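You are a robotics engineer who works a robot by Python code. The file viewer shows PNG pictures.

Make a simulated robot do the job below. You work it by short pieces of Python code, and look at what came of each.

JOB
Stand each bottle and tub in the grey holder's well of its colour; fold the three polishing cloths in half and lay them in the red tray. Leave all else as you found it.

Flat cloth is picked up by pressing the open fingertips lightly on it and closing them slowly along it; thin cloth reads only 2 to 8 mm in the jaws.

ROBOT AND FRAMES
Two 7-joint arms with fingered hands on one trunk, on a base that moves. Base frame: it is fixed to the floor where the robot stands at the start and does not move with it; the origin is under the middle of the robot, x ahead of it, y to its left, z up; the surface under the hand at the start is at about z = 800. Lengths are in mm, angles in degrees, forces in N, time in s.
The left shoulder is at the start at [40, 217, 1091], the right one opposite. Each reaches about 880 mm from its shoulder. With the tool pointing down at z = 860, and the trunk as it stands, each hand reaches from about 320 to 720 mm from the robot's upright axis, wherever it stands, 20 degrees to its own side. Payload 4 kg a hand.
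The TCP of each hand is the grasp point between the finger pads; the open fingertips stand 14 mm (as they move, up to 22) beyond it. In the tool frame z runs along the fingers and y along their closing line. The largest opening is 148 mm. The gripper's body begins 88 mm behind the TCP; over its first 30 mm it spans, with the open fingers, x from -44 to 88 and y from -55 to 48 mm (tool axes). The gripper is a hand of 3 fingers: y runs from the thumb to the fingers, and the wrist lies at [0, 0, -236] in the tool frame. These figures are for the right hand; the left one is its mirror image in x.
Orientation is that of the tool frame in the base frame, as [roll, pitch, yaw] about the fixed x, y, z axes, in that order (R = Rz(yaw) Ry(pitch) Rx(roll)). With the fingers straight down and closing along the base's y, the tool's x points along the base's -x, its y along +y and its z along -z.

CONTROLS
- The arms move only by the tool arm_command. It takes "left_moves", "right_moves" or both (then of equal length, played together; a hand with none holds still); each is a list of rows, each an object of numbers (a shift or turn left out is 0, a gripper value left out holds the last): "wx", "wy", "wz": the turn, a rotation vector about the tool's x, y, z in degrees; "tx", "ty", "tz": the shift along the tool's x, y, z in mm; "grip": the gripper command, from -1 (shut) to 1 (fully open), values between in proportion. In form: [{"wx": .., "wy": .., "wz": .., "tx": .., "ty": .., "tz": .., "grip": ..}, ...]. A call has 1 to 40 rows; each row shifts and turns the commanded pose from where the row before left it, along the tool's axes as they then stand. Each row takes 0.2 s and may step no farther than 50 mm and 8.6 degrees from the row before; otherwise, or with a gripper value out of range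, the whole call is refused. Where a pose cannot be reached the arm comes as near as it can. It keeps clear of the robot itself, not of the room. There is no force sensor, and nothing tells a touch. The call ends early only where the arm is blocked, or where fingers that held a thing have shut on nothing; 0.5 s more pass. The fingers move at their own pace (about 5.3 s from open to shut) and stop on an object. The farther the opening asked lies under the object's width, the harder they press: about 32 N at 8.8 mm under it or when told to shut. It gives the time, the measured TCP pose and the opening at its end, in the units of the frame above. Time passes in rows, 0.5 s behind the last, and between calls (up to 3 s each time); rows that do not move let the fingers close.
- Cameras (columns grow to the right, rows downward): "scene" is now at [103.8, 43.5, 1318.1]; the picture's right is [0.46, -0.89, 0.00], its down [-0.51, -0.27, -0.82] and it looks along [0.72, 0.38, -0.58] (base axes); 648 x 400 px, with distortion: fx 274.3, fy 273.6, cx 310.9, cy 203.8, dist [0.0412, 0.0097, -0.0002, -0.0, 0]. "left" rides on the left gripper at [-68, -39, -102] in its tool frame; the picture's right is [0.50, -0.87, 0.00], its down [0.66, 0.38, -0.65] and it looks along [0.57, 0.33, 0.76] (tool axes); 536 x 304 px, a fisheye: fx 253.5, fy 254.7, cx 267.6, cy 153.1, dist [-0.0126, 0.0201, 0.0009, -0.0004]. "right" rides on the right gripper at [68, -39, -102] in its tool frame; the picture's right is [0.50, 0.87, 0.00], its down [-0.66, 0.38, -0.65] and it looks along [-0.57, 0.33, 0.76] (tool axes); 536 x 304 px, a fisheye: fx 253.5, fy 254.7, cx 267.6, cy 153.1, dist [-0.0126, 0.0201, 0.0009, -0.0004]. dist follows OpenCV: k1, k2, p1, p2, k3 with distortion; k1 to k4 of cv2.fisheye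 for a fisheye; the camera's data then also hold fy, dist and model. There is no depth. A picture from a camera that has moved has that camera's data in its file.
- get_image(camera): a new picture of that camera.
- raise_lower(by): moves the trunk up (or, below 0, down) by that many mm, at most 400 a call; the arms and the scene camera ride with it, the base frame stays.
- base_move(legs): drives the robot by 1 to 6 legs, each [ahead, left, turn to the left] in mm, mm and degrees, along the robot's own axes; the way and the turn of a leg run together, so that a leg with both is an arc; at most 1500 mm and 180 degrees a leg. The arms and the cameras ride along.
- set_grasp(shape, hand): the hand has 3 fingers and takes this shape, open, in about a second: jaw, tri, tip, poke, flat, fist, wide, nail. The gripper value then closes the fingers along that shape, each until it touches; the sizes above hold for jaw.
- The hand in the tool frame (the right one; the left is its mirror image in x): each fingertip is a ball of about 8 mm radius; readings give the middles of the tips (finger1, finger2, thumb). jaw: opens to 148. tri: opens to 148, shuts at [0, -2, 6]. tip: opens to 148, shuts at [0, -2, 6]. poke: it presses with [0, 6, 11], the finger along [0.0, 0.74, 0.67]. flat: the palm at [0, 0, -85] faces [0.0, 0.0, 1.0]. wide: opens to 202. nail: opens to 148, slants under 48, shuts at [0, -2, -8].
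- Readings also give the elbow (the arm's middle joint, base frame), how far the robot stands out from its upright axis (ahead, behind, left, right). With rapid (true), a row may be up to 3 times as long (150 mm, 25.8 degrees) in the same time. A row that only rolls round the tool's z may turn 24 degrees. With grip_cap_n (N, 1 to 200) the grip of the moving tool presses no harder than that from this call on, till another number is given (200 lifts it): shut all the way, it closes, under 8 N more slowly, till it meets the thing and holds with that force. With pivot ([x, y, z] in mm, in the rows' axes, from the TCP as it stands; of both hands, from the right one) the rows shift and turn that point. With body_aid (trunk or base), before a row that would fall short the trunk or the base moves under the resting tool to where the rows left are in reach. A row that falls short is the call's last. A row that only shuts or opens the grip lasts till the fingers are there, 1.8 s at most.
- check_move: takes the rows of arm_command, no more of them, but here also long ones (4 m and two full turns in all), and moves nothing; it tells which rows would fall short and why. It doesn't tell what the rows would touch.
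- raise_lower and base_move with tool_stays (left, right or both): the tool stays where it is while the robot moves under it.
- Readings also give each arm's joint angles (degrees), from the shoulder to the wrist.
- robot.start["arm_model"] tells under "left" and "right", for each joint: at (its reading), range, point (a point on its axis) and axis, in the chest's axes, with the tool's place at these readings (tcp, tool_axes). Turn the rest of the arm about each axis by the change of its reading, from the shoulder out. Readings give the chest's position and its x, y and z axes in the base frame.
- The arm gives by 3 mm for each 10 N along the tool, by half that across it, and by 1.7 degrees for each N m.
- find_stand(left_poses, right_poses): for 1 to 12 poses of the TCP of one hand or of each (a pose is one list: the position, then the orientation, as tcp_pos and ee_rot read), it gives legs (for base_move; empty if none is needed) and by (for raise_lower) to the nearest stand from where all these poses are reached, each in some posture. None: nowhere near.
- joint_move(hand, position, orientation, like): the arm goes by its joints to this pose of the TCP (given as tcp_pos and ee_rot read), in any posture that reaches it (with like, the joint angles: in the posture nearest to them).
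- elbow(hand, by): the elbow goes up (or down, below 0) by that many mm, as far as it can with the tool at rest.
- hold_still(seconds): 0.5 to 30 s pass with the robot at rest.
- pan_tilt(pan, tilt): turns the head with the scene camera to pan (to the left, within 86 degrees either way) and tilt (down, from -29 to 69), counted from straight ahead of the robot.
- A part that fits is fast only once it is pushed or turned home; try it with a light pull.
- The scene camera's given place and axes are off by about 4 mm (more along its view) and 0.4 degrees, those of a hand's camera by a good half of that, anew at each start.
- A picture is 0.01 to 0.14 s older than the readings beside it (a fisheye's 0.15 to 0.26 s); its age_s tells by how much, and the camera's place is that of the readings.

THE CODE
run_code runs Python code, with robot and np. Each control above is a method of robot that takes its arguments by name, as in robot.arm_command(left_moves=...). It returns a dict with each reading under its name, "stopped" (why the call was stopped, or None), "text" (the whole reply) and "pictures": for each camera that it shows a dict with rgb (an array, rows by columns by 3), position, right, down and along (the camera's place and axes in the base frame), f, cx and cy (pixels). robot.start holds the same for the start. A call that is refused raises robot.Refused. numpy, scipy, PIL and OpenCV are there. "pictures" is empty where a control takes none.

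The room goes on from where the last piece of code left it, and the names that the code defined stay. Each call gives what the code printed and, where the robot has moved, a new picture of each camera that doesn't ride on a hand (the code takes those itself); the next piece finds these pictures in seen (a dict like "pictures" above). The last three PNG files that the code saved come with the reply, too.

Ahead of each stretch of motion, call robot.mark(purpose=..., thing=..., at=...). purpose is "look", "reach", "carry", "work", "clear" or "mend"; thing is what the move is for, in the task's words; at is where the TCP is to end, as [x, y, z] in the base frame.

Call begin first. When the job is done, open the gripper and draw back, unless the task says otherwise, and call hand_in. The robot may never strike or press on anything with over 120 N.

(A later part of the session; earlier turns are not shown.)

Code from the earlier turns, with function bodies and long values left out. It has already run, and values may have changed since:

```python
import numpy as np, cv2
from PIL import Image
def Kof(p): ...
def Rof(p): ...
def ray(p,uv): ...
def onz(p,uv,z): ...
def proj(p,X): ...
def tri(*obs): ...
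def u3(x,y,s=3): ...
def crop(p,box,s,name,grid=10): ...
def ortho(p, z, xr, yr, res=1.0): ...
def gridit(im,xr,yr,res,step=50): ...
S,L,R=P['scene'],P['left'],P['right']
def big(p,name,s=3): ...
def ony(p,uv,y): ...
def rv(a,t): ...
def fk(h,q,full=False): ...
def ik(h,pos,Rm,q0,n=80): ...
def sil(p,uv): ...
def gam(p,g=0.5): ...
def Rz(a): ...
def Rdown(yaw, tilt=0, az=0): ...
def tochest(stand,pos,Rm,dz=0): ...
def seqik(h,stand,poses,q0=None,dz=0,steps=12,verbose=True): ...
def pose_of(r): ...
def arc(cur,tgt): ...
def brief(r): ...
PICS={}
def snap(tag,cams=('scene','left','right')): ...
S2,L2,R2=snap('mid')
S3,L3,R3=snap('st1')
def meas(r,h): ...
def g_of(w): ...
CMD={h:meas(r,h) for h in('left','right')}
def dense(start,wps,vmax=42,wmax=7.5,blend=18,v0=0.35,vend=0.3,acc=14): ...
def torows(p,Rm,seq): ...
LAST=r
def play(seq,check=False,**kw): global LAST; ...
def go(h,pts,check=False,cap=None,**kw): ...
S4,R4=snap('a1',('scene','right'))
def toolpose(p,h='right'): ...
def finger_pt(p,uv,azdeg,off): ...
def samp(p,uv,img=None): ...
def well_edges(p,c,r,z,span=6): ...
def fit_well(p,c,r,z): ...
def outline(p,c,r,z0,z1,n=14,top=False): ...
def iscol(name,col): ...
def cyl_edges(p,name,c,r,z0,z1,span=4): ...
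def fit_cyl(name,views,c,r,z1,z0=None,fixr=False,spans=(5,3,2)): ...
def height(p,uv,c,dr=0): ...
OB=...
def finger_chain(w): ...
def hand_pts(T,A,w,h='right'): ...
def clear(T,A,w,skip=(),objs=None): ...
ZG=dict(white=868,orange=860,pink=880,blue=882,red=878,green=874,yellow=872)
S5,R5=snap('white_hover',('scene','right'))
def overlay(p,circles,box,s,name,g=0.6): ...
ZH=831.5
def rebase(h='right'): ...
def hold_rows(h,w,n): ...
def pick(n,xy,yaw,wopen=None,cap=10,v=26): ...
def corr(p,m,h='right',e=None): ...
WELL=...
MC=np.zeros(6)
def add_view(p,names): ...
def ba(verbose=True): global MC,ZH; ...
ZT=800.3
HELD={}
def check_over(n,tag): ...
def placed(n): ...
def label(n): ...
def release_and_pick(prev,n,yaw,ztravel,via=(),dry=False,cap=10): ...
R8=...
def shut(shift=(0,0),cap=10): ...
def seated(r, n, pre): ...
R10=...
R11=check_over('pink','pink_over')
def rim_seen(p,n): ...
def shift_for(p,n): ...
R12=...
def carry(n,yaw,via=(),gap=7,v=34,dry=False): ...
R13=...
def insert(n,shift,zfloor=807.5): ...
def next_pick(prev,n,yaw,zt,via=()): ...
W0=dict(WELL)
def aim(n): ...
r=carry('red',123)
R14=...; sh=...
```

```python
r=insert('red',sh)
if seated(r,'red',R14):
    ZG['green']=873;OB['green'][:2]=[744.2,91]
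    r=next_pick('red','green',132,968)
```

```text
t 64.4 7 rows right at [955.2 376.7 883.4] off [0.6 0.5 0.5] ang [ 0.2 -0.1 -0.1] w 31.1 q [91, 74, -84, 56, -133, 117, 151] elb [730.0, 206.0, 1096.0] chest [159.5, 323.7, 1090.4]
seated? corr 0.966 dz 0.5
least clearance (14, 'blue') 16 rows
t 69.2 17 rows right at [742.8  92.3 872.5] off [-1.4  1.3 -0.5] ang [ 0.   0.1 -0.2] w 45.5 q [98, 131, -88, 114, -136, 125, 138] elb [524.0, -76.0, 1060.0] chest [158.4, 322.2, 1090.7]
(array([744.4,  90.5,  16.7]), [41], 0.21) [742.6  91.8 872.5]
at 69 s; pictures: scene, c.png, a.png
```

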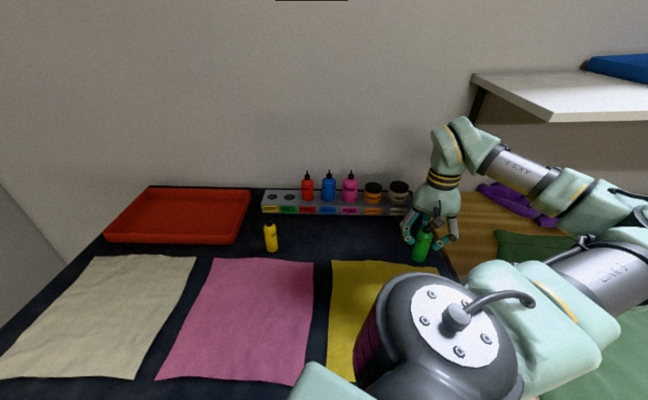

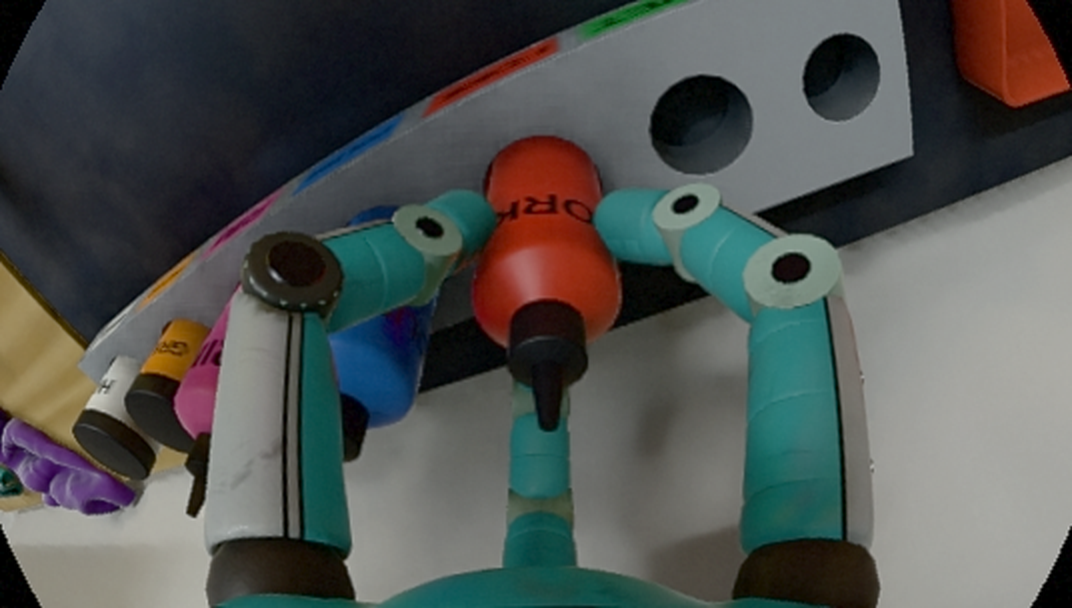

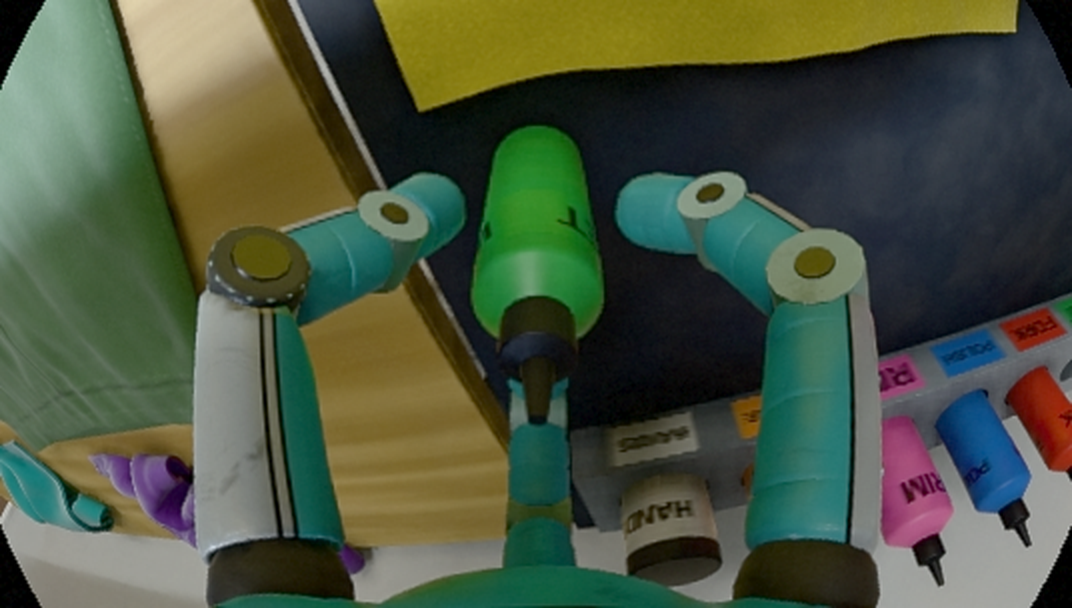

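```python
def carry2(n,yaw,via=(),gap=7,v=40,bias=(-2.2,0.)):
    rebase();p0=CMD['right'][0].copy();HELD['dz']=p0[2]-ZT;HELD['n']=n
    zc=ZH+HELD['dz'];w=np.array(WELL[n])+bias;A0=CMD['right'][1]
    pts=[np.array(x[:2],float) for x in via]+[w];u=(pts[0]-p0[:2]);u/=np.linalg.norm(u);u2=w-(pts[-2] if via else p0[:2]);u2/=np.linalg.norm(u2)
    W=[(np.r_[p0[:2]+4*u,zc+2],A0)]+[(np.r_[x[:2],zc+20],Rdown(x[2])) for x in via]+[(np.r_[w-10*u2,zc+20],Rdown(yaw)),(np.r_[w,zc+gap],Rdown(yaw))]
    seq=dense({'right':(*CMD['right'],0.)},[{'right':(q,A,0.)} for q,A in W],vmax=v,blend=14,acc=11)
    cl=min(clear(p,A,2*OB[n][2],[n]) for p,A,_ in seq['right'])
    cb=min((round(np.linalg.norm(p[:2]-o[:2])-o[2]-OB[n][2]),k) for p,_,_ in seq['right'] for k,o in OB.items() if k!=n)
    print('clearance hand',cl,'bottle',cb);c=play(seq,check=True)
    if cl[0]<6 or cb[0]<8 or 'every row is in reach' not in c['text']: return None
    robot.mark(purpose="carry",thing=label(n),at=[float(w[0]),float(w[1]),float(p0[2]+7)])
    return play(seq)
r=shut((0,0),cap=8)
assert 23<r['right_grip_width']<34
r=carry2('green',123,via=[(835,330,146),(890,428,138)])
if r: R15=check_over('green','green_over');sh=shift_for(R15,'green')
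```

```text
t 70.8 2 rows right at [743.   92.4 872.1] off [-1.2  1.4 -0.9] ang [ 0.   0.1 -0.2] w 28.0 q [99, 131, -88, 114, -136, 125, 138] elb [524.0, -76.0, 1060.0] chest [158.5, 322.1, 1090.7]
[[19.6, 10.8, 5.7], [-18.1, 11.6, 5.6], [-0.4, -22.2, 5.6]]
clearance hand (23, 'red') bottle (24, 'red')
17 rows; every row is in reach
right fingertips at the last pose, as now bent (base frame): [[954.0, 455.0, 907.0], [975.0, 425.0, 907.0], [937.0, 421.0, 907.0]]
t 74.7 17 rows right at [956.  432.7 912.5] off [ 1.2 -1.2  1.2] ang [-0.  -0.4  0.1] w 27.6 q [92, 65, -78, 48, -142, 124, 147] elb [733.0, 262.0, 1106.0] chest [159.8, 324.0, 1093.0]
tcp [955.6 432.1 912.4] well [957.  433.9] bottom z 840.6
held (array([954.9, 433.6,  16.6]), [35], 0.23)
held (array([954.9, 433.6,  16.6]), [42], 0.2) rim [957.3 433.4] 0.11 shift [ 2.4 -0.2]
at 75 s; pictures: scene, b.png, a.png
```

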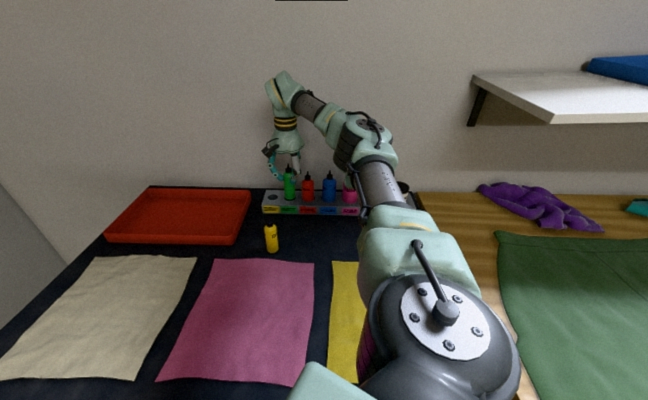

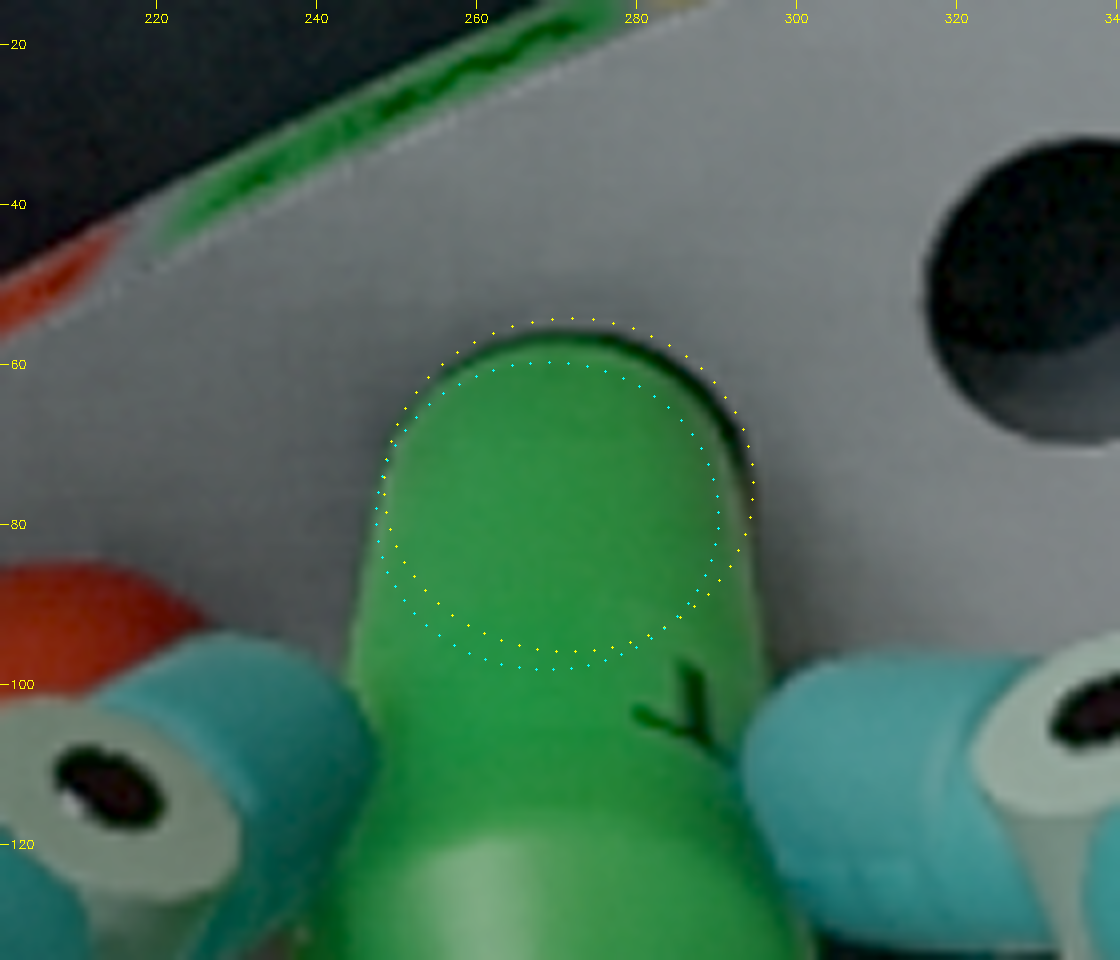

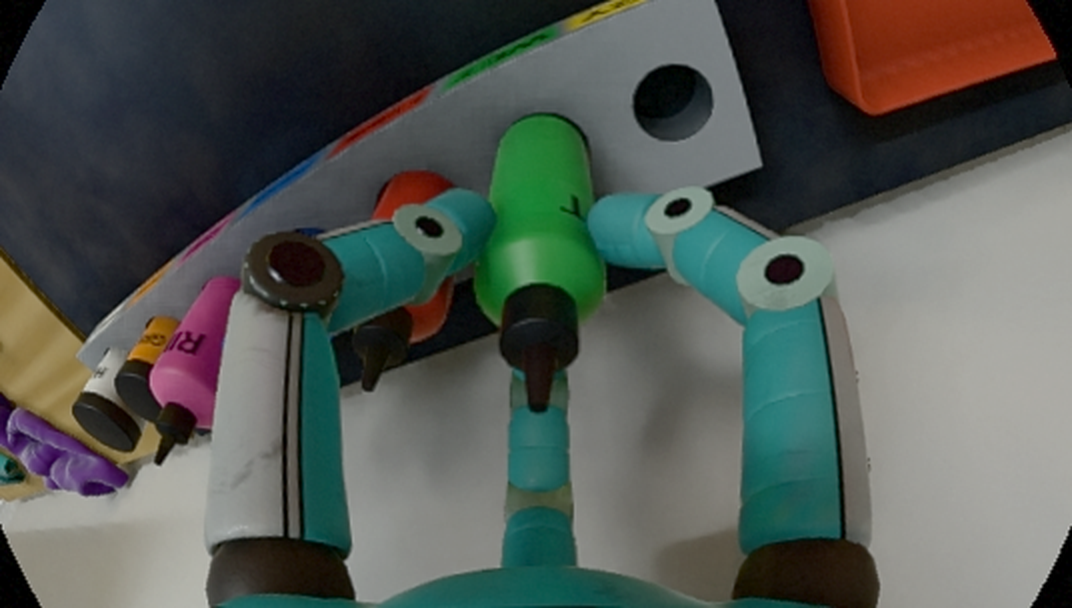

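```python
r=insert('green',sh)
if seated(r,'green',R15):
    ZG['yellow']=868;OB['yellow'][:2]=[764.8,462.6];OB['yellow'][3]=877
    r=next_pick('green','yellow',170,962)
```

```text
t 76.4 7 rows right at [957.6 433.2 881.6] off [-0.8  0.7  2.3] ang [0.1 0.2 0. ] w 26.9 q [87, 65, -76, 46, -139, 120, 149] elb [733.0, 265.0, 1090.0] chest [159.0, 324.0, 1093.1]
seated? corr 0.894 dz 2.3
at 76 s; pictures: scene, c.png
```

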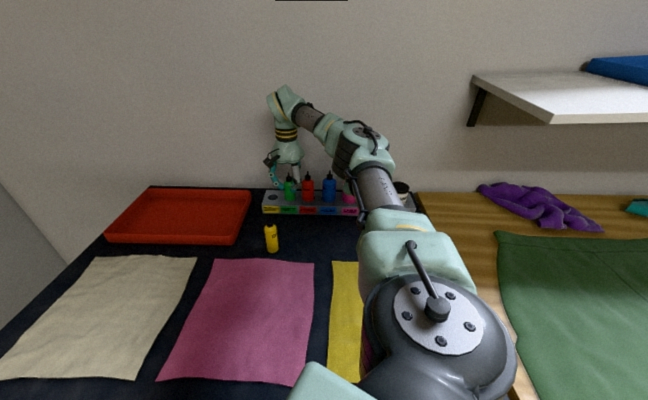

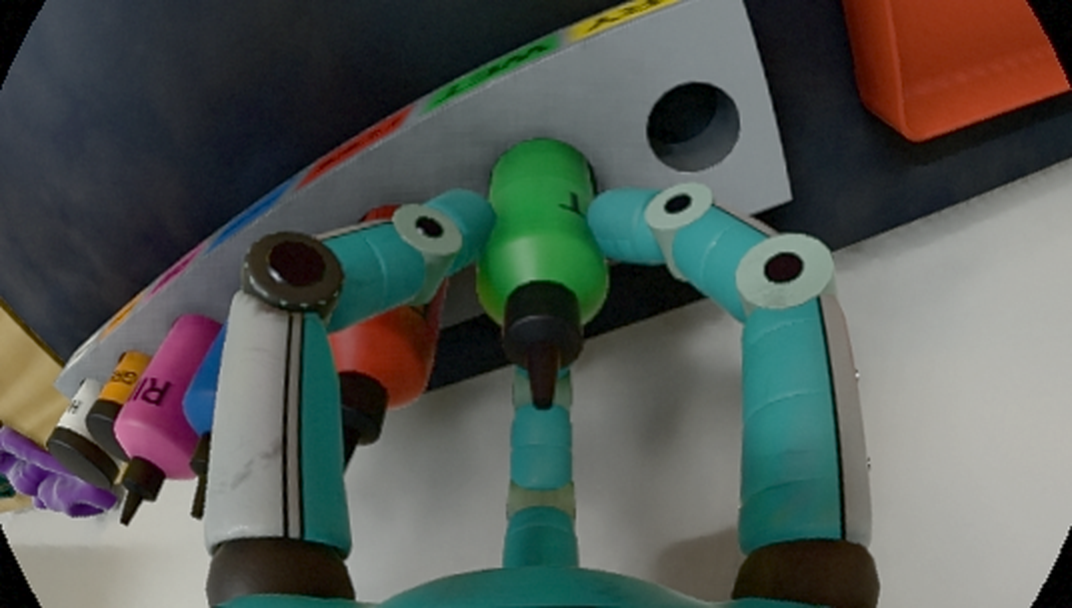

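```python
ZG['yellow']=868;OB['yellow'][:2]=[764.8,462.6];OB['yellow'][3]=877
r=next_pick('green','yellow',170,962)
```

```text
least clearance (16, 'green') 14 rows
t 81.4 15 rows right at [764.3 463.7 868.8] off [-0.5  1.1  0.8] ang [ 0.2  0.4 -0.2] w 42.7 q [84, 77, -80, 104, -128, 115, 151] elb [727.0, 184.0, 1087.0] chest [159.2, 323.9, 1092.6]
(array([767.2, 462.8,  14.7]), [42], 0.2) [764.5 463.6 868.7]
at 81 s; pictures: scene, a.png
```

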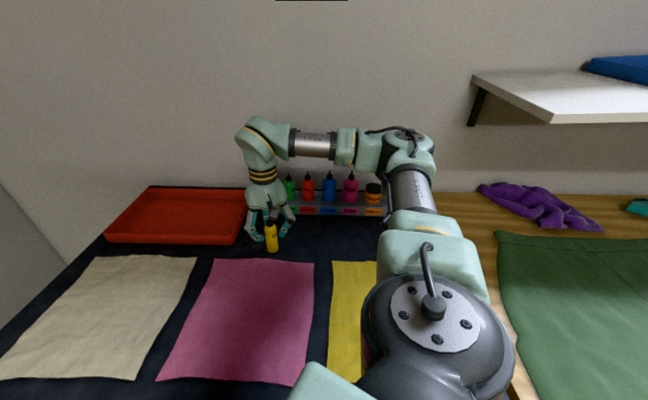

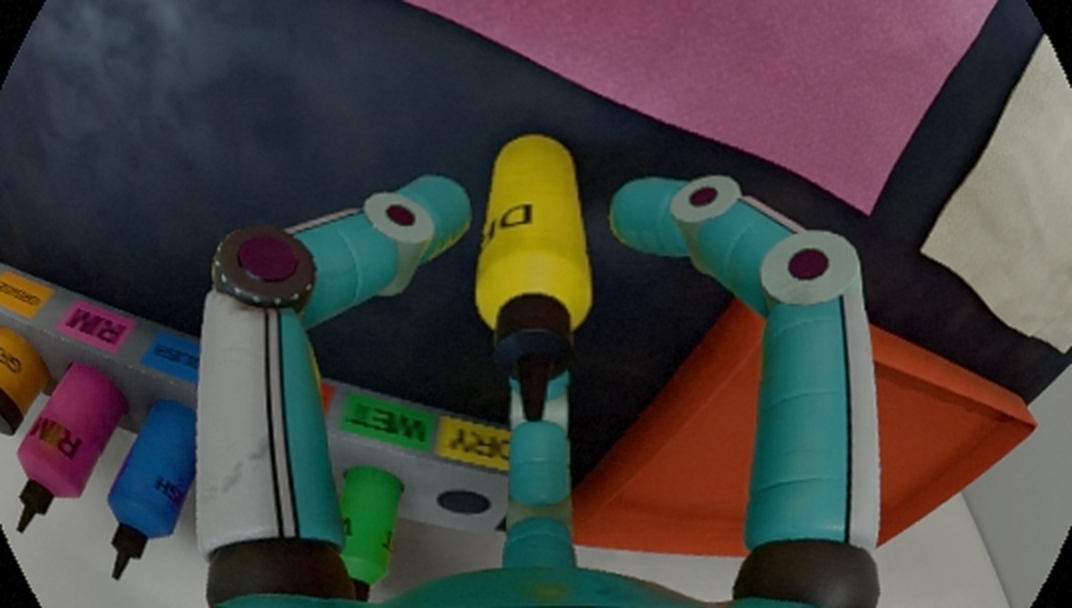

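```python
r=shut((1.2,-1.2),cap=8)
assert 19<r['right_grip_width']<30
r=carry2('yellow',123,via=[(870,486,145)],bias=(-1.5,0))
if r: R16=check_over('yellow','yellow_over');sh=shift_for(R16,'yellow')
```

```text
t 82.5 3 rows right at [765.8 463.1 868.9] off [-0.2  1.7  0.9] ang [ 0.2  0.4 -0.2] w 26.2 q [84, 78, -80, 104, -128, 115, 150] elb [727.0, 184.0, 1087.0] chest [159.1, 324.0, 1092.6]
[[16.6, 9.8, 5.7], [-19.0, 11.2, 5.5], [-0.1, -20.1, 6.2]]
clearance hand (22, 'green') bottle (24, 'green')
12 rows; every row is in reach
right fingertips at the last pose, as now bent (base frame): [[955.0, 507.0, 903.0], [976.0, 478.0, 903.0], [939.0, 477.0, 903.0]]
t 85.9 12 rows right at [956.9 487.6 908.4] off [ 0.5 -0.2  0.3] ang [-0.3 -0.3  0.2] w 26.2 q [93, 55, -81, 35, -140, 121, 146] elb [726.0, 327.0, 1112.0] chest [159.7, 324.5, 1092.6]
tcp [956.6 487.1 908.4] well [957.9 487.8] bottom z 839.8
held (array([957.9, 487. ,  14.6]), [32], 0.18)
held (array([957.9, 487. ,  14.6]), [40], 0.23) rim [957.7 488.4] 0.12 shift [-0.2  1.4]
at 86 s; pictures: scene, b.png, a.png
```

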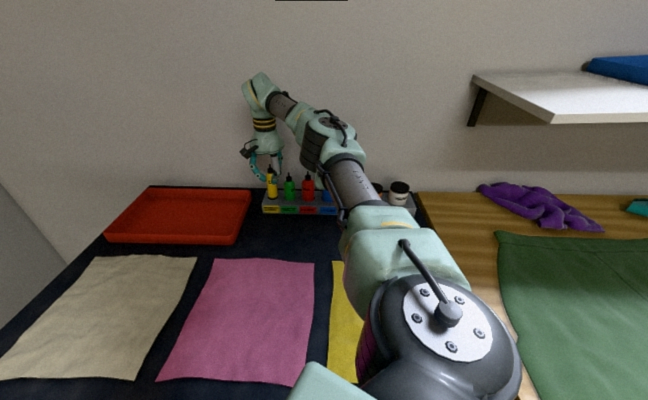

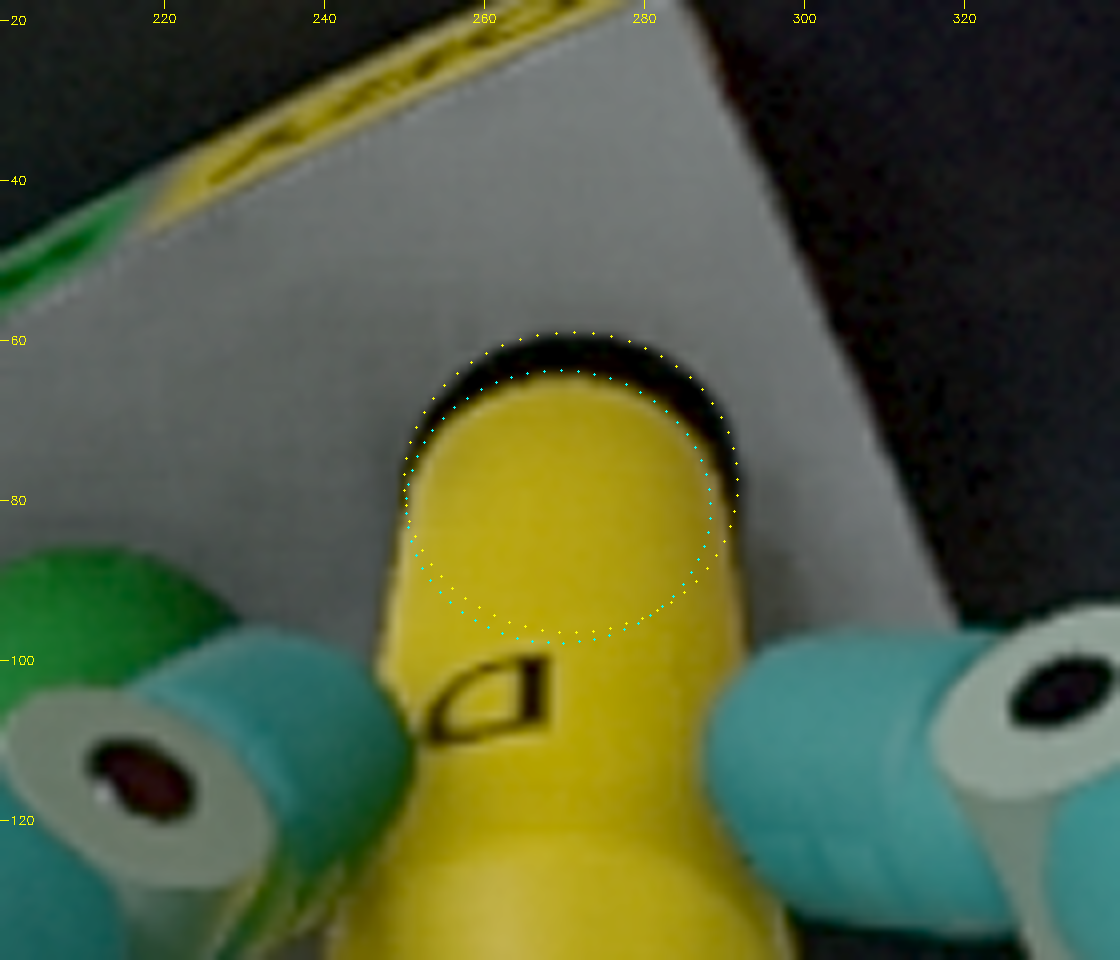

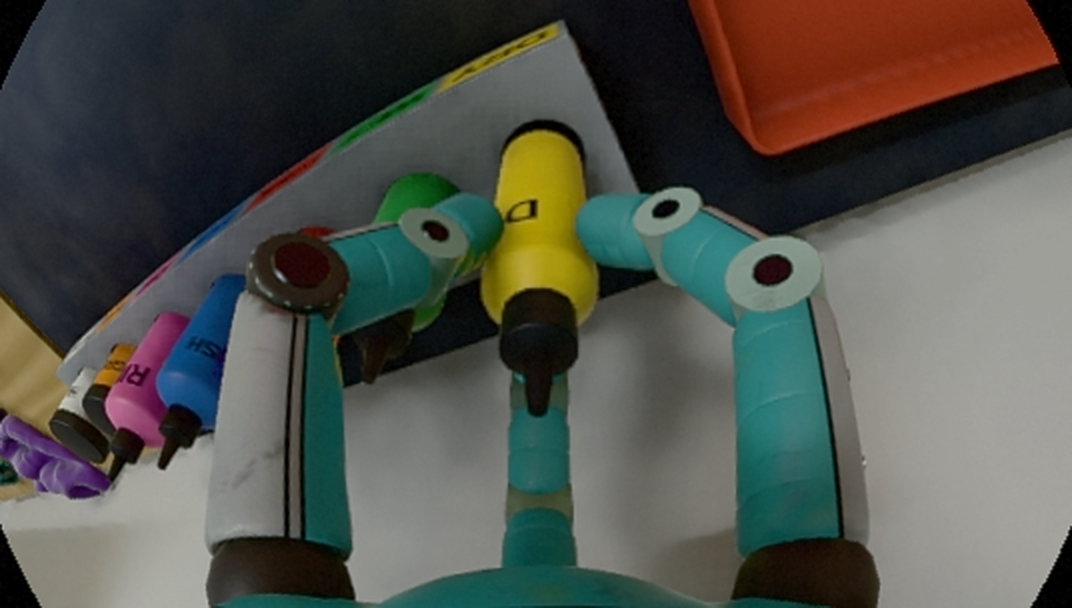

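```python
r=insert('yellow',sh,808.0)
print(seated(r,'yellow',R16))
R12c=corr(R12,MC);R17=corr(PICS['yellow_pre_right'],MC)
print('tray near-left rim corner',tri((R12c,u3(1072,290,2)),(R17,u3(1036,428,2))) )
xr=(380,1060);yr=(0,980)
S6,=snap('bottles_done',('scene',))
ims=[gridit(ortho(p,801.5,xr,yr,1.0),xr,yr,1.0,50) for p in (S4,)]
Image.fromarray(ims[0]).save('a.png')
xr=(740,1060);yr=(520,960)
ims=[np.hstack([gridit(ortho(gam(p,0.7),z,xr,yr,0.7),xr,yr,0.7,50) for p in (R12c,R17,corr(R4,MC))]) for z in (805,830)]
Image.fromarray(np.vstack(ims)).save('b.png')
```

```text
t 87.7 7 rows right at [955.8 489.4 877.3] off [-0.9  0.4  0.7] ang [0.2 0.2 0. ] w 26.2 q [89, 55, -78, 35, -138, 117, 149] elb [727.0, 325.0, 1094.0] chest [159.8, 324.5, 1092.6]
seated? corr 0.946 dz 0.7
True
tray near-left rim corner (array([789. , 847.6, 837.4]), [[14.2, -1.7], [-12.4, -0.3]])
at 88 s; pictures: scene, c.png, a.png, b.png
```

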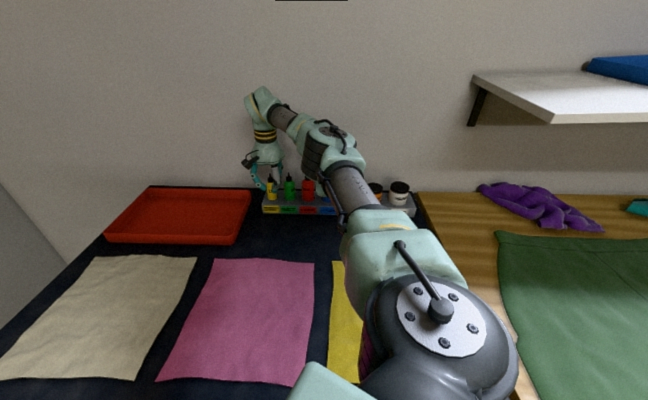

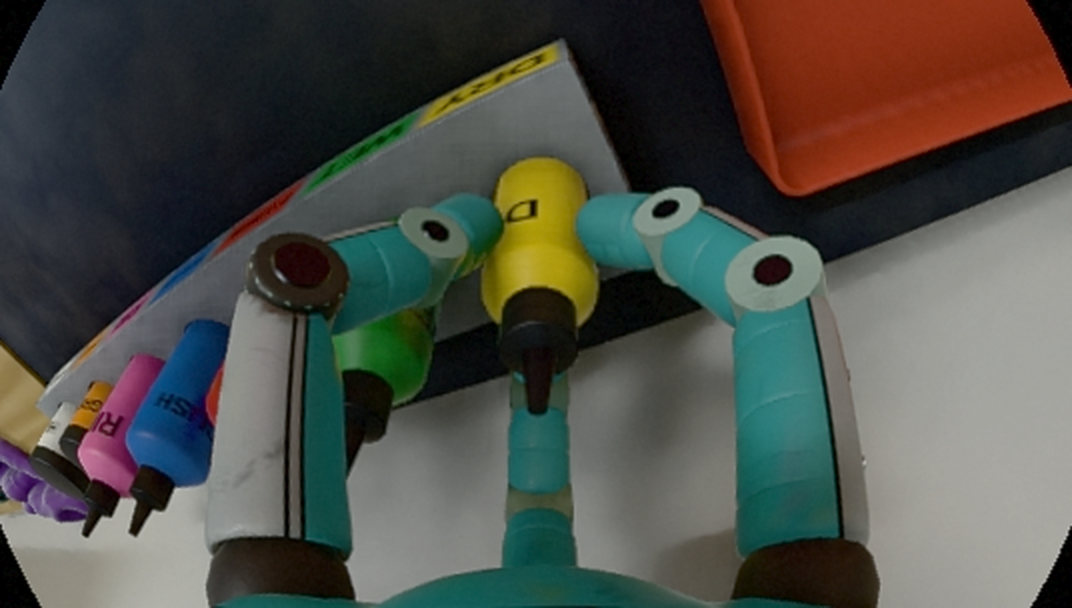

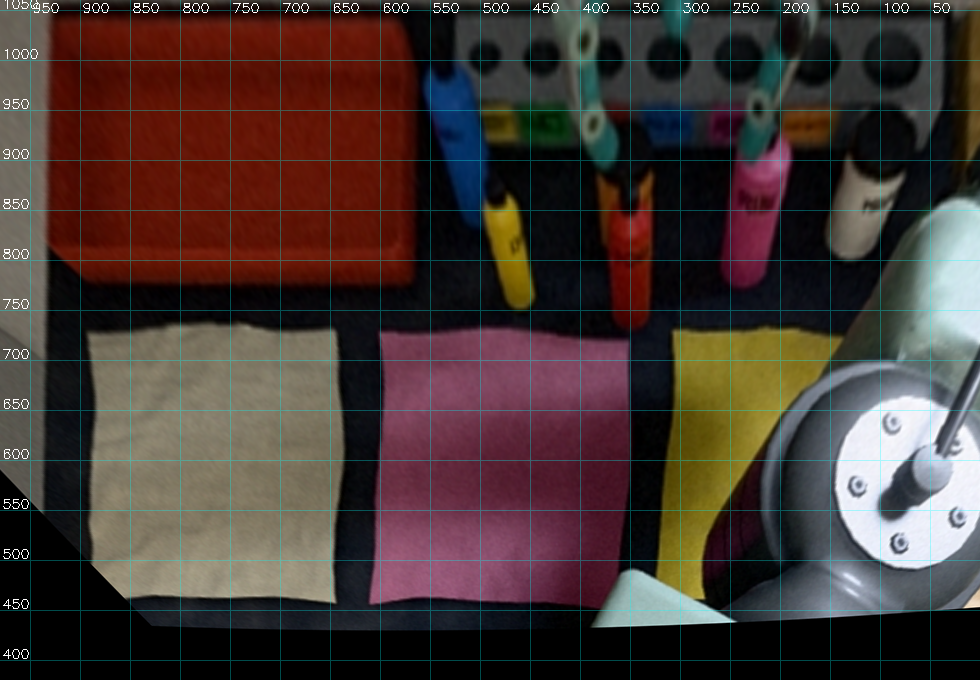

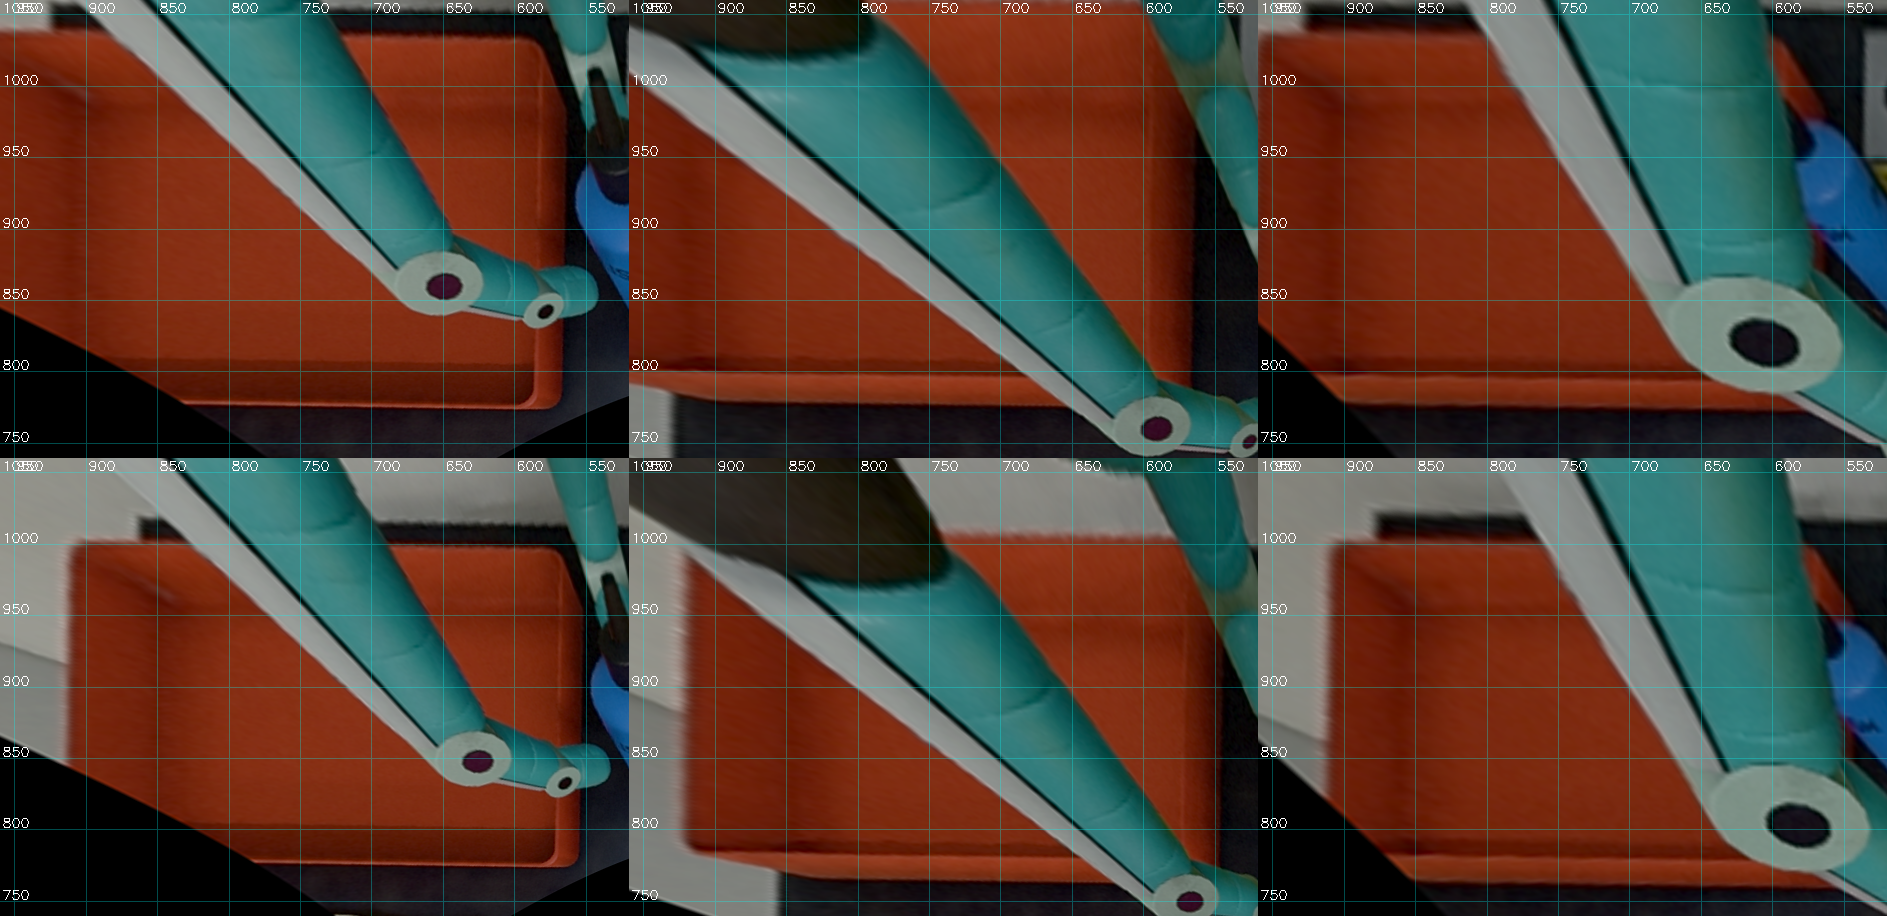

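```python
cur=pose_of(LAST);print(cur)
def virt(st,p,A):
    Q=Rz(cur[2]-st[2]);return Q@(np.array(p,float)-[st[0],st[1],0])+[cur[0],cur[1],0],Q@A
def vcheck(st,keys,show=True):
    rows={}
    for h in keys[0]:
        seq=[(*virt(st,*k[h]),20.) for k in keys];rows[h+'_moves']=torows(*meas(LAST,h),seq)
    t=robot.check_move(**rows)['text']
    print(st,t.split('\n')[0] if not show else t)
def cloth_keys(yr,yl,xm,yc,yawR=300,yawL=240,x0=960,t0=70,t1=32):
    K=[{'right':((xm,yr,900),Rdown(yawR)),'left':((xm,yl,900),Rdown(yawL))},
       {'right':((xm,yr,814),Rdown(yawR)),'left':((xm,yl,814),Rdown(yawL))},
       {'right':((xm,yr+12,814),Rdown(yawR)),'left':((xm,yl-12,814),Rdown(yawL))},
       {'right':((xm+10,yr+12,970),Rdown(yawR,10,35)),'left':((xm+10,yl-12,970),Rdown(yawL,10,17))},
       {'right':((760,yc-75,985),Rdown(yawR,40,35)),'left':((760,yc+75,985),Rdown(yawL,40,17))},
       {'right':((x0,yc-75,960),Rdown(yawR,t0,35)),'left':((x0,yc+75,960),Rdown(yawL,t0,17))},
       {'right':((890,yc-75,880),Rdown(yawR,52,35)),'left':((890,yc+75,880),Rdown(yawL,50,17))},
       {'right':((820,yc-75,830),Rdown(yawR,t1,35)),'left':((820,yc+75,830),Rdown(yawL,t1,17))}]
    return K
for th in (16,20,24):
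    st=(160,330,th)
    pre=[{'right':((650,300,980),Rdown(200)),'left':((400,800,1020),Rdown(220))}]
    vcheck(st,pre+cloth_keys(678,852,595,715))
```

```text
[158.9 326.1  61.7]
(160, 330, 16) left hand would fall short: row 7, 8, 9 (row 7: joint 1, 2 at its end (1 is at the shoulder); short by 158.0 mm and 23.0 degrees; another posture of the arm reaches the last pose; with body_aid the robot looks for a place from which the rows are in reach)
right hand would fall short: row 2, 3, 4, 5, 7 (row 2: joint 2 at its end (1 is at the shoulder); short by 27.0 mm and 7.0 degrees; another posture of the arm reaches the last pose; with body_aid the robot looks for a place from which the rows are in reach)
left fingertips at the last pose, as now bent (base frame): [[231.0, 1176.0, 839.0], [277.0, 1053.0, 784.0], [366.0, 1136.0, 856.0]]
right fingertips at the last pose, as now bent (base frame): [[414.0, 1006.0, 817.0], [380.0, 1014.0, 819.0], [404.0, 1035.0, 834.0]]
(160, 330, 20) left hand would fall short: row 3, 4, 6, 7, 8, 9 (row 3: joint 1, 2 at its end (1 is at the shoulder); short by 33.0 mm and 0.0 degrees; another posture of the arm reaches the last pose; with body_aid the robot looks for a place from which the rows are in reach)
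right hand would fall short: row 4, 5 (row 4: joint 2 at its end (1 is at the shoulder); short by 13.0 mm and 0.0 degrees; another posture of the arm reaches the last pose; with body_aid the robot looks for a place from which the rows are in reach)
left fingertips at the last pose, as now bent (base frame): [[290.0, 1169.0, 839.0], [327.0, 1043.0, 784.0], [422.0, 1120.0, 857.0]]
right fingertips at the last pose, as now bent (base frame): [[461.0, 987.0, 817.0], [427.0, 997.0, 819.0], [453.0, 1016.0, 834.0]]
(160, 330, 24) left hand would fall short: row 2, 3, 4, 5, 6, 7, 8, 9 (row 2: joint 1, 2 at its end (1 is at the shoulder); short by 19.0 mm and 2.0 degrees; another posture of the arm reaches the last pose; with body_aid the robot looks for a place from which the rows are in reach)
left fingertips at the last pose, as now bent (base frame): [[348.0, 1157.0, 840.0], [377.0, 1030.0, 784.0], [477.0, 1100.0, 857.0]]
right fingertips at the last pose, as now bent (base frame): [[506.0, 964.0, 818.0], [473.0, 977.0, 819.0], [500.0, 994.0, 834.0]]
at 88 s; pictures: scene
```

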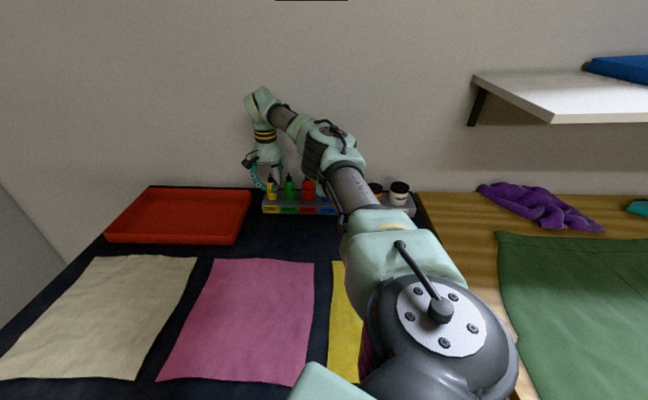

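```python
st=(159,330,23)
seed=[85,40,-85,90,-128,110,0]
p1,R1=tochest(st,(585,850,930),Rdown(240));qL,e,ea=ik('left',p1,R1,seed,300);print(qL.round(),e,ea)
q0=np.array(LAST['left_joint angles'])
for s in np.linspace(0,1,9):
    T,A,pts,_=fk('left',q0+(qL-q0)*s,True);w=lambda x:(Rz(st[2])@(x+[4,2,1088])+[st[0],st[1],0]).round();print(w(T),(Rz(st[2])@A[:,2]).round(2),'elbow',w(pts[3]))
st2=(163,332,17)
for h,q in (('left',qL),('right',[85,20,-85,60,-128,110,20])):
    K=cloth_keys(678,852,595,710)
    q=seqik(h,st,[k[h] for k in K[:4]],q)
    q=seqik(h,st2,[k[h] for k in K[4:]],q)
    K=cloth_keys(105,280,586,710)
    q=seqik(h,st2,[k[h] for k in K],q)
```

```text
[ 101.   39.  -97.   68. -120.  115.  -62.] 0.005181210405399655 0.0007987336371148811
[ 318.  825. 1060.] [ 0.  0. -1.] elbow [  40.  815. 1327.]
[ 290.  884. 1042.] [ 0.14 -0.08 -0.99] elbow [ -16.  840. 1265.]
[279. 920. 997.] [ 0.25 -0.18 -0.95] elbow [ -38.  864. 1192.]
[299. 932. 942.] [ 0.3  -0.29 -0.91] elbow [ -23.  884. 1122.]
[345. 922. 893.] [ 0.29 -0.38 -0.88] elbow [  23.  900. 1069.]
[408. 899. 863.] [ 0.23 -0.43 -0.88] elbow [  92.  908. 1043.]
[474. 873. 858.] [ 0.13 -0.39 -0.91] elbow [ 171.  904. 1049.]
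[534. 854. 879.] [ 0.05 -0.25 -0.97] elbow [ 246.  886. 1085.]
[585. 850. 930.] [ 0.  0. -1.] elbow [ 306.  850. 1144.]
left [595 852 900] [  97   37  -96   66 -120  111  -61] err 0.0 0.0 worst 0.0 d 574 elb [ 316.  847. 1127.]
left [595 852 814] [  88   38  -94   66 -121  102  -56] err 0.0 0.0 worst 0.0 d 574 elb [ 317.  848. 1076.]
left [595 840 814] [  87   37  -93   68 -122  102  -54] err 0.0 0.0 worst 0.0 d 567 elb [ 317.  848. 1075.]
left [605 840 970] [ 103   41  -92   76 -122  110  -54] err 0.0 0.0 worst 0.1 d 547 elb [ 292.  857. 1155.]
left [760 785 985] [  94   40  -82   85 -141   85  -25] err 0.0 0.0 worst 0.0 d 519 elb [ 360.  842. 1115.]
left [960 785 960] [  81   12  -73   32 -156   32  -11] err 0.0 0.0 worst 0.1 d 635 elb [ 470.  701. 1045.]
left [890 785 880] [  79   21  -76   50 -147   56  -24] err 0.0 0.0 worst 0.0 d 609 elb [ 439.  753. 1033.]
left [820 785 830] [  80   26  -80   55 -137   73  -34] err 0.1 0.0 worst 0.1 d 599 elb [ 423.  776. 1037.]
left [586 280 900] [  90  -13  -82   83 -132  121    7] err 0.0 0.0 worst 0.1 d 525 elb [ 504.  544. 1097.]
left [586 280 814] [  81  -13  -87   83 -137  115   10] err 0.1 0.0 worst 0.1 d 524 elb [ 501.  546. 1036.]
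left [586 268 814] [  81  -15  -87   81 -137  115   10] err 0.0 0.0 worst 0.0 d 531 elb [ 500.  534. 1037.]
left [596 268 970] [ 101  -16  -80   83 -134  124    9] err 0.0 0.0 worst 0.0 d 524 elb [ 497.  525. 1158.]
left [760 785 985] [  92   40  -80   85 -143   87  -26] err 0.0 0.0 worst 0.0 d 519 elb [ 361.  841. 1109.]
left [960 785 960] [  81   12  -71   32 -157   33  -13] err 0.0 0.0 worst 0.1 d 635 elb [ 470.  700. 1043.]
left [890 785 880] [  79   21  -74   50 -148   57  -25] err 0.1 0.0 worst 0.1 d 609 elb [ 439.  752. 1029.]
left [820 785 830] [  79   26  -77   55 -140   74  -35] err 0.1 0.0 worst 0.1 d 599 elb [ 422.  775. 1032.]
right [595 678 900] [  94  -17  -87   44 -127  115   16] err 0.0 0.0 worst 0.0 d 619 elb [ 539.  405. 1115.]
right [595 678 814] [  85  -17  -88   44 -130  108   20] err 0.1 0.0 worst 0.1 d 618 elb [ 539.  404. 1059.]
right [595 690 814] [  85  -21  -89   37 -130  107   17] err 0.1 0.0 worst 0.1 d 629 elb [ 522.  420. 1061.]
right [605 690 970] [ 101  -15  -84   51 -129  114   22] err 0.0 0.0 worst 0.1 d 606 elb [ 544.  392. 1156.]
right [760 635 985] [  94    0  -82   71 -147   90   35] err 0.0 0.0 worst 0.0 d 559 elb [ 603.  274. 1122.]
right [960 635 960] [  81   -6  -73   31 -155   32   38] err 0.0 0.0 worst 0.1 d 635 elb [ 587.  304. 1043.]
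right [890 635 880] [  79   -3  -79   45 -152   56   32] err 0.1 0.0 worst 0.1 d 617 elb [ 592.  290. 1028.]
right [820 635 830] [  80   -9  -80   40 -143   74   19] err 0.0 0.0 worst 0.0 d 625 elb [ 576.  323. 1036.]
right [586 105 900] [  96   74  -86  132 -122  118    5] err 0.0 0.0 worst 0.1 d 326 elb [ 487. -154. 1103.]
right [586 105 814] [  83   74  -91  132 -129  104   13] err 0.1 0.0 worst 0.1 d 325 elb [ 486. -155. 1073.]
right [586 117 814] [  83   72  -91  132 -129  104   15] err 0.0 0.0 worst 0.0 d 324 elb [ 496. -147. 1071.]
right [596 117 970] [ 103   75  -79  133 -119  120    5] err 0.0 0.0 worst 0.0 d 321 elb [ 477. -160. 1122.]
right [760 635 985] [  94   -1  -81   71 -148   91   34] err 0.0 0.0 worst 0.0 d 559 elb [ 603.  275. 1119.]
right [960 635 960] [  81   -6  -72   31 -156   32   37] err 0.0 0.0 worst 0.1 d 635 elb [ 587.  305. 1042.]
right [890 635 880] [  79   -3  -78   45 -153   56   31] err 0.1 0.0 worst 0.1 d 617 elb [ 591.  290. 1027.]
right [820 635 830] [  80   -9  -79   40 -144   75   18] err 0.0 0.0 worst 0.0 d 625 elb [ 576.  323. 1034.]
at 88 s; pictures: none, as the robot has not moved
```

```python
xr=(380,780);yr=(20,980)
rows_=[]
for p in (corr(R,MC),corr(R2,MC),corr(R3,MC)):
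    rows_.append(gridit(ortho(gam(p,0.8),801,xr,yr,0.8),xr,yr,0.8,50))
Image.fromarray(np.vstack(rows_)).save('a.png')
for nm,p in (('R',corr(R,MC)),('R2',corr(R2,MC)),('R3',corr(R3,MC)),('S',S),('S4',S4)):
    o=[]
    for y in (100,200,300,400,500,600,700,800):
        xs=np.arange(395,450,0.5);uv=proj(p,np.c_[xs,np.full(len(xs),y),np.full(len(xs),800.3)]);c=samp(p,uv);wood=(c[:,0]-c[:,2])/(c.sum(1)+20)
        k=np.where(wood>0.12)[0];o.append((y,None if len(k)==0 else (float(xs[k[0]]),float(xs[k[-1]]))))
    print(nm,o)
```

```text
R [(100, (408.5, 449.5)), (200, (410.5, 417.0)), (300, (412.0, 419.0)), (400, None), (500, None), (600, None), (700, (420.0, 427.0)), (800, (424.0, 428.5))]
R2 [(100, (395.0, 449.5)), (200, None), (300, (412.0, 420.0)), (400, (413.0, 422.0)), (500, (416.0, 424.0)), (600, (413.5, 426.0)), (700, (419.5, 428.0)), (800, (423.0, 429.5))]
R3 [(100, (431.0, 441.5)), (200, (422.0, 432.5)), (300, (415.0, 425.0)), (400, (410.0, 420.0)), (500, (408.5, 418.5)), (600, (411.5, 422.5)), (700, (416.5, 426.5)), (800, (415.0, 428.0))]
S [(100, (402.5, 449.5)), (200, (404.5, 420.0)), (300, (405.5, 421.5)), (400, (406.0, 423.0)), (500, (408.0, 424.0)), (600, (409.5, 427.0)), (700, (403.5, 428.5)), (800, None)]
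S4 [(100, None), (200, None), (300, None), (400, None), (500, None), (600, None), (700, None), (800, None)]
at 88 s; pictures: a.png
```

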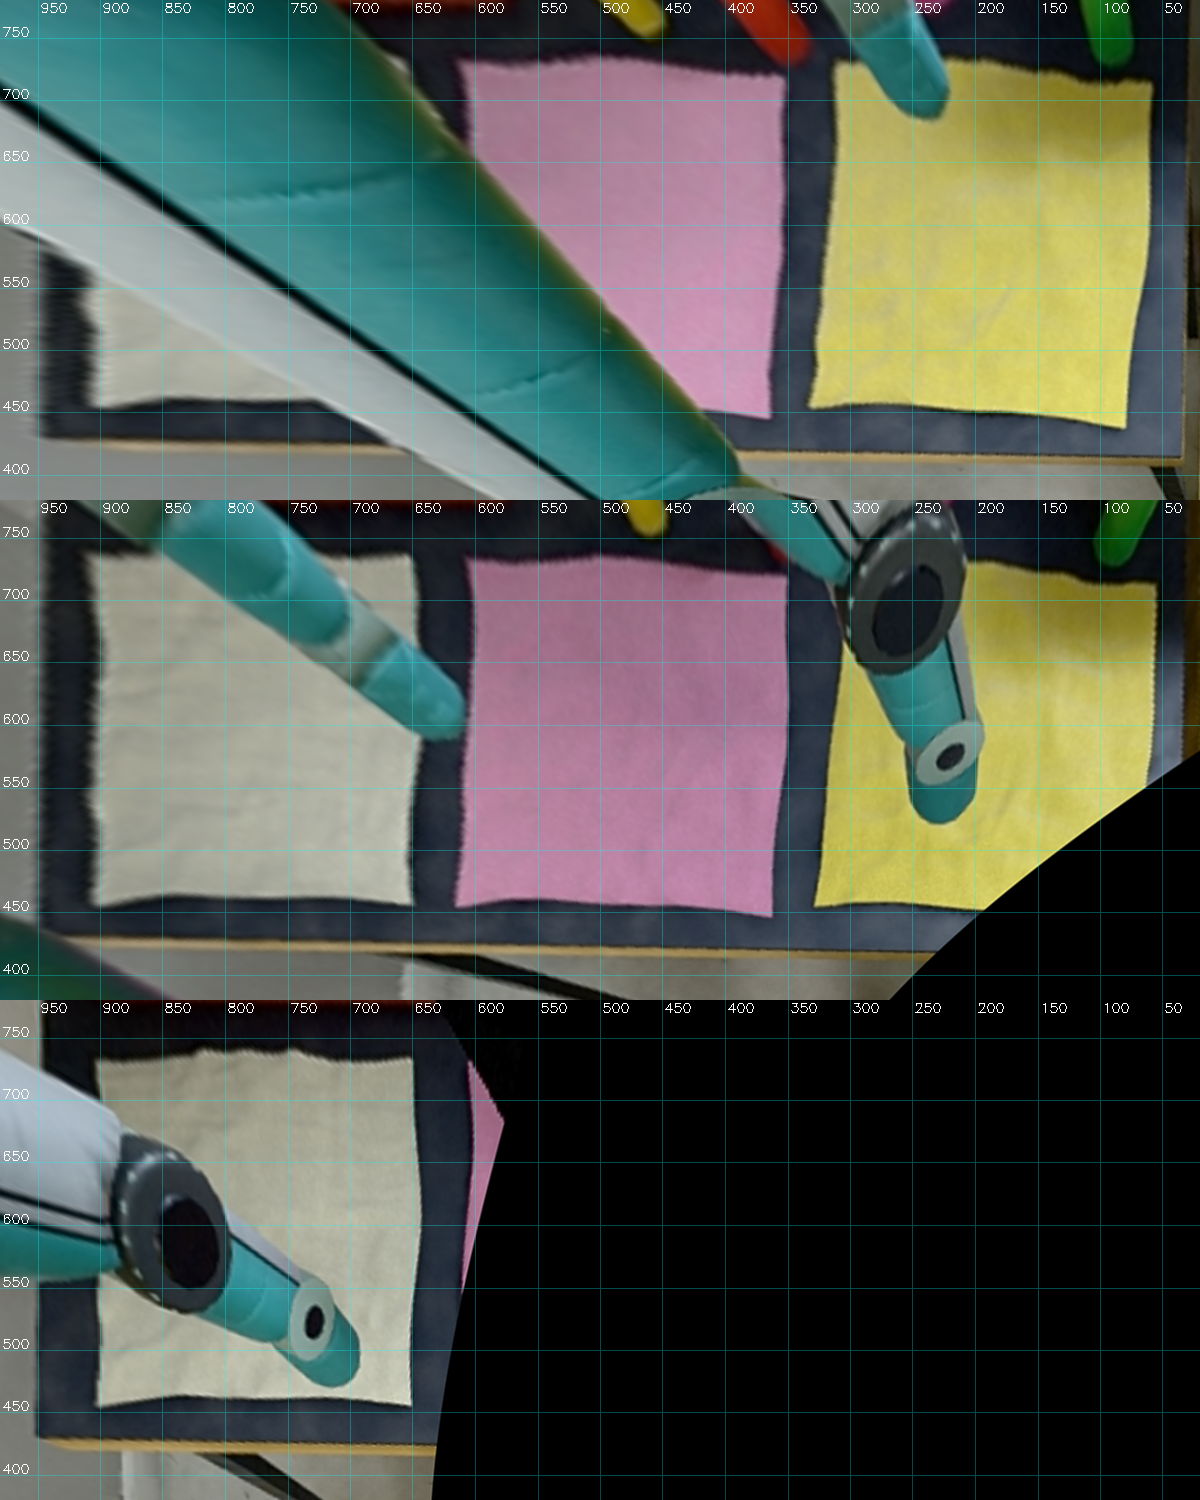

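```python
placed('yellow')
p0,A=CMD['right'];wo=42
W=[(np.r_[p0[:2],948],Rdown(123),wo),((925,497,968),Rdown(130),wo),((800,560,965),Rdown(190),46),((690,630,950),Rdown(250),48),((600,680,935),Rdown(300),48)]
seq=dense({'right':(p0,A,wo)},[{'right':(np.array(a,float),b,c)} for a,b,c in W],vmax=42,wmax=15,blend=12)
print(min(clear(p,Rm,w,['yellow'] if np.linalg.norm(p[:2]-p0[:2])<3 else []) for p,Rm,w in seq['right']))
seq['right']=[(p0,A,wo)]+seq['right']
c=play(seq,check=True)
if 'every row is in reach' in c['text']:
    robot.mark(purpose="reach",thing="beige polishing cloth",at=[597,682,815])
    try: r=play(seq)
    except robot.Refused as e: print('refused',e)
```

```text
(20, 'green')
19 rows; every row is in reach
right fingertips at the last pose, as now bent (base frame): [[600.0, 661.0, 931.0], [582.0, 691.0, 931.0], [617.0, 690.0, 931.0]]
refused row 6 steps farther than a row can; nothing moved
at 88 s; pictures: scene
```

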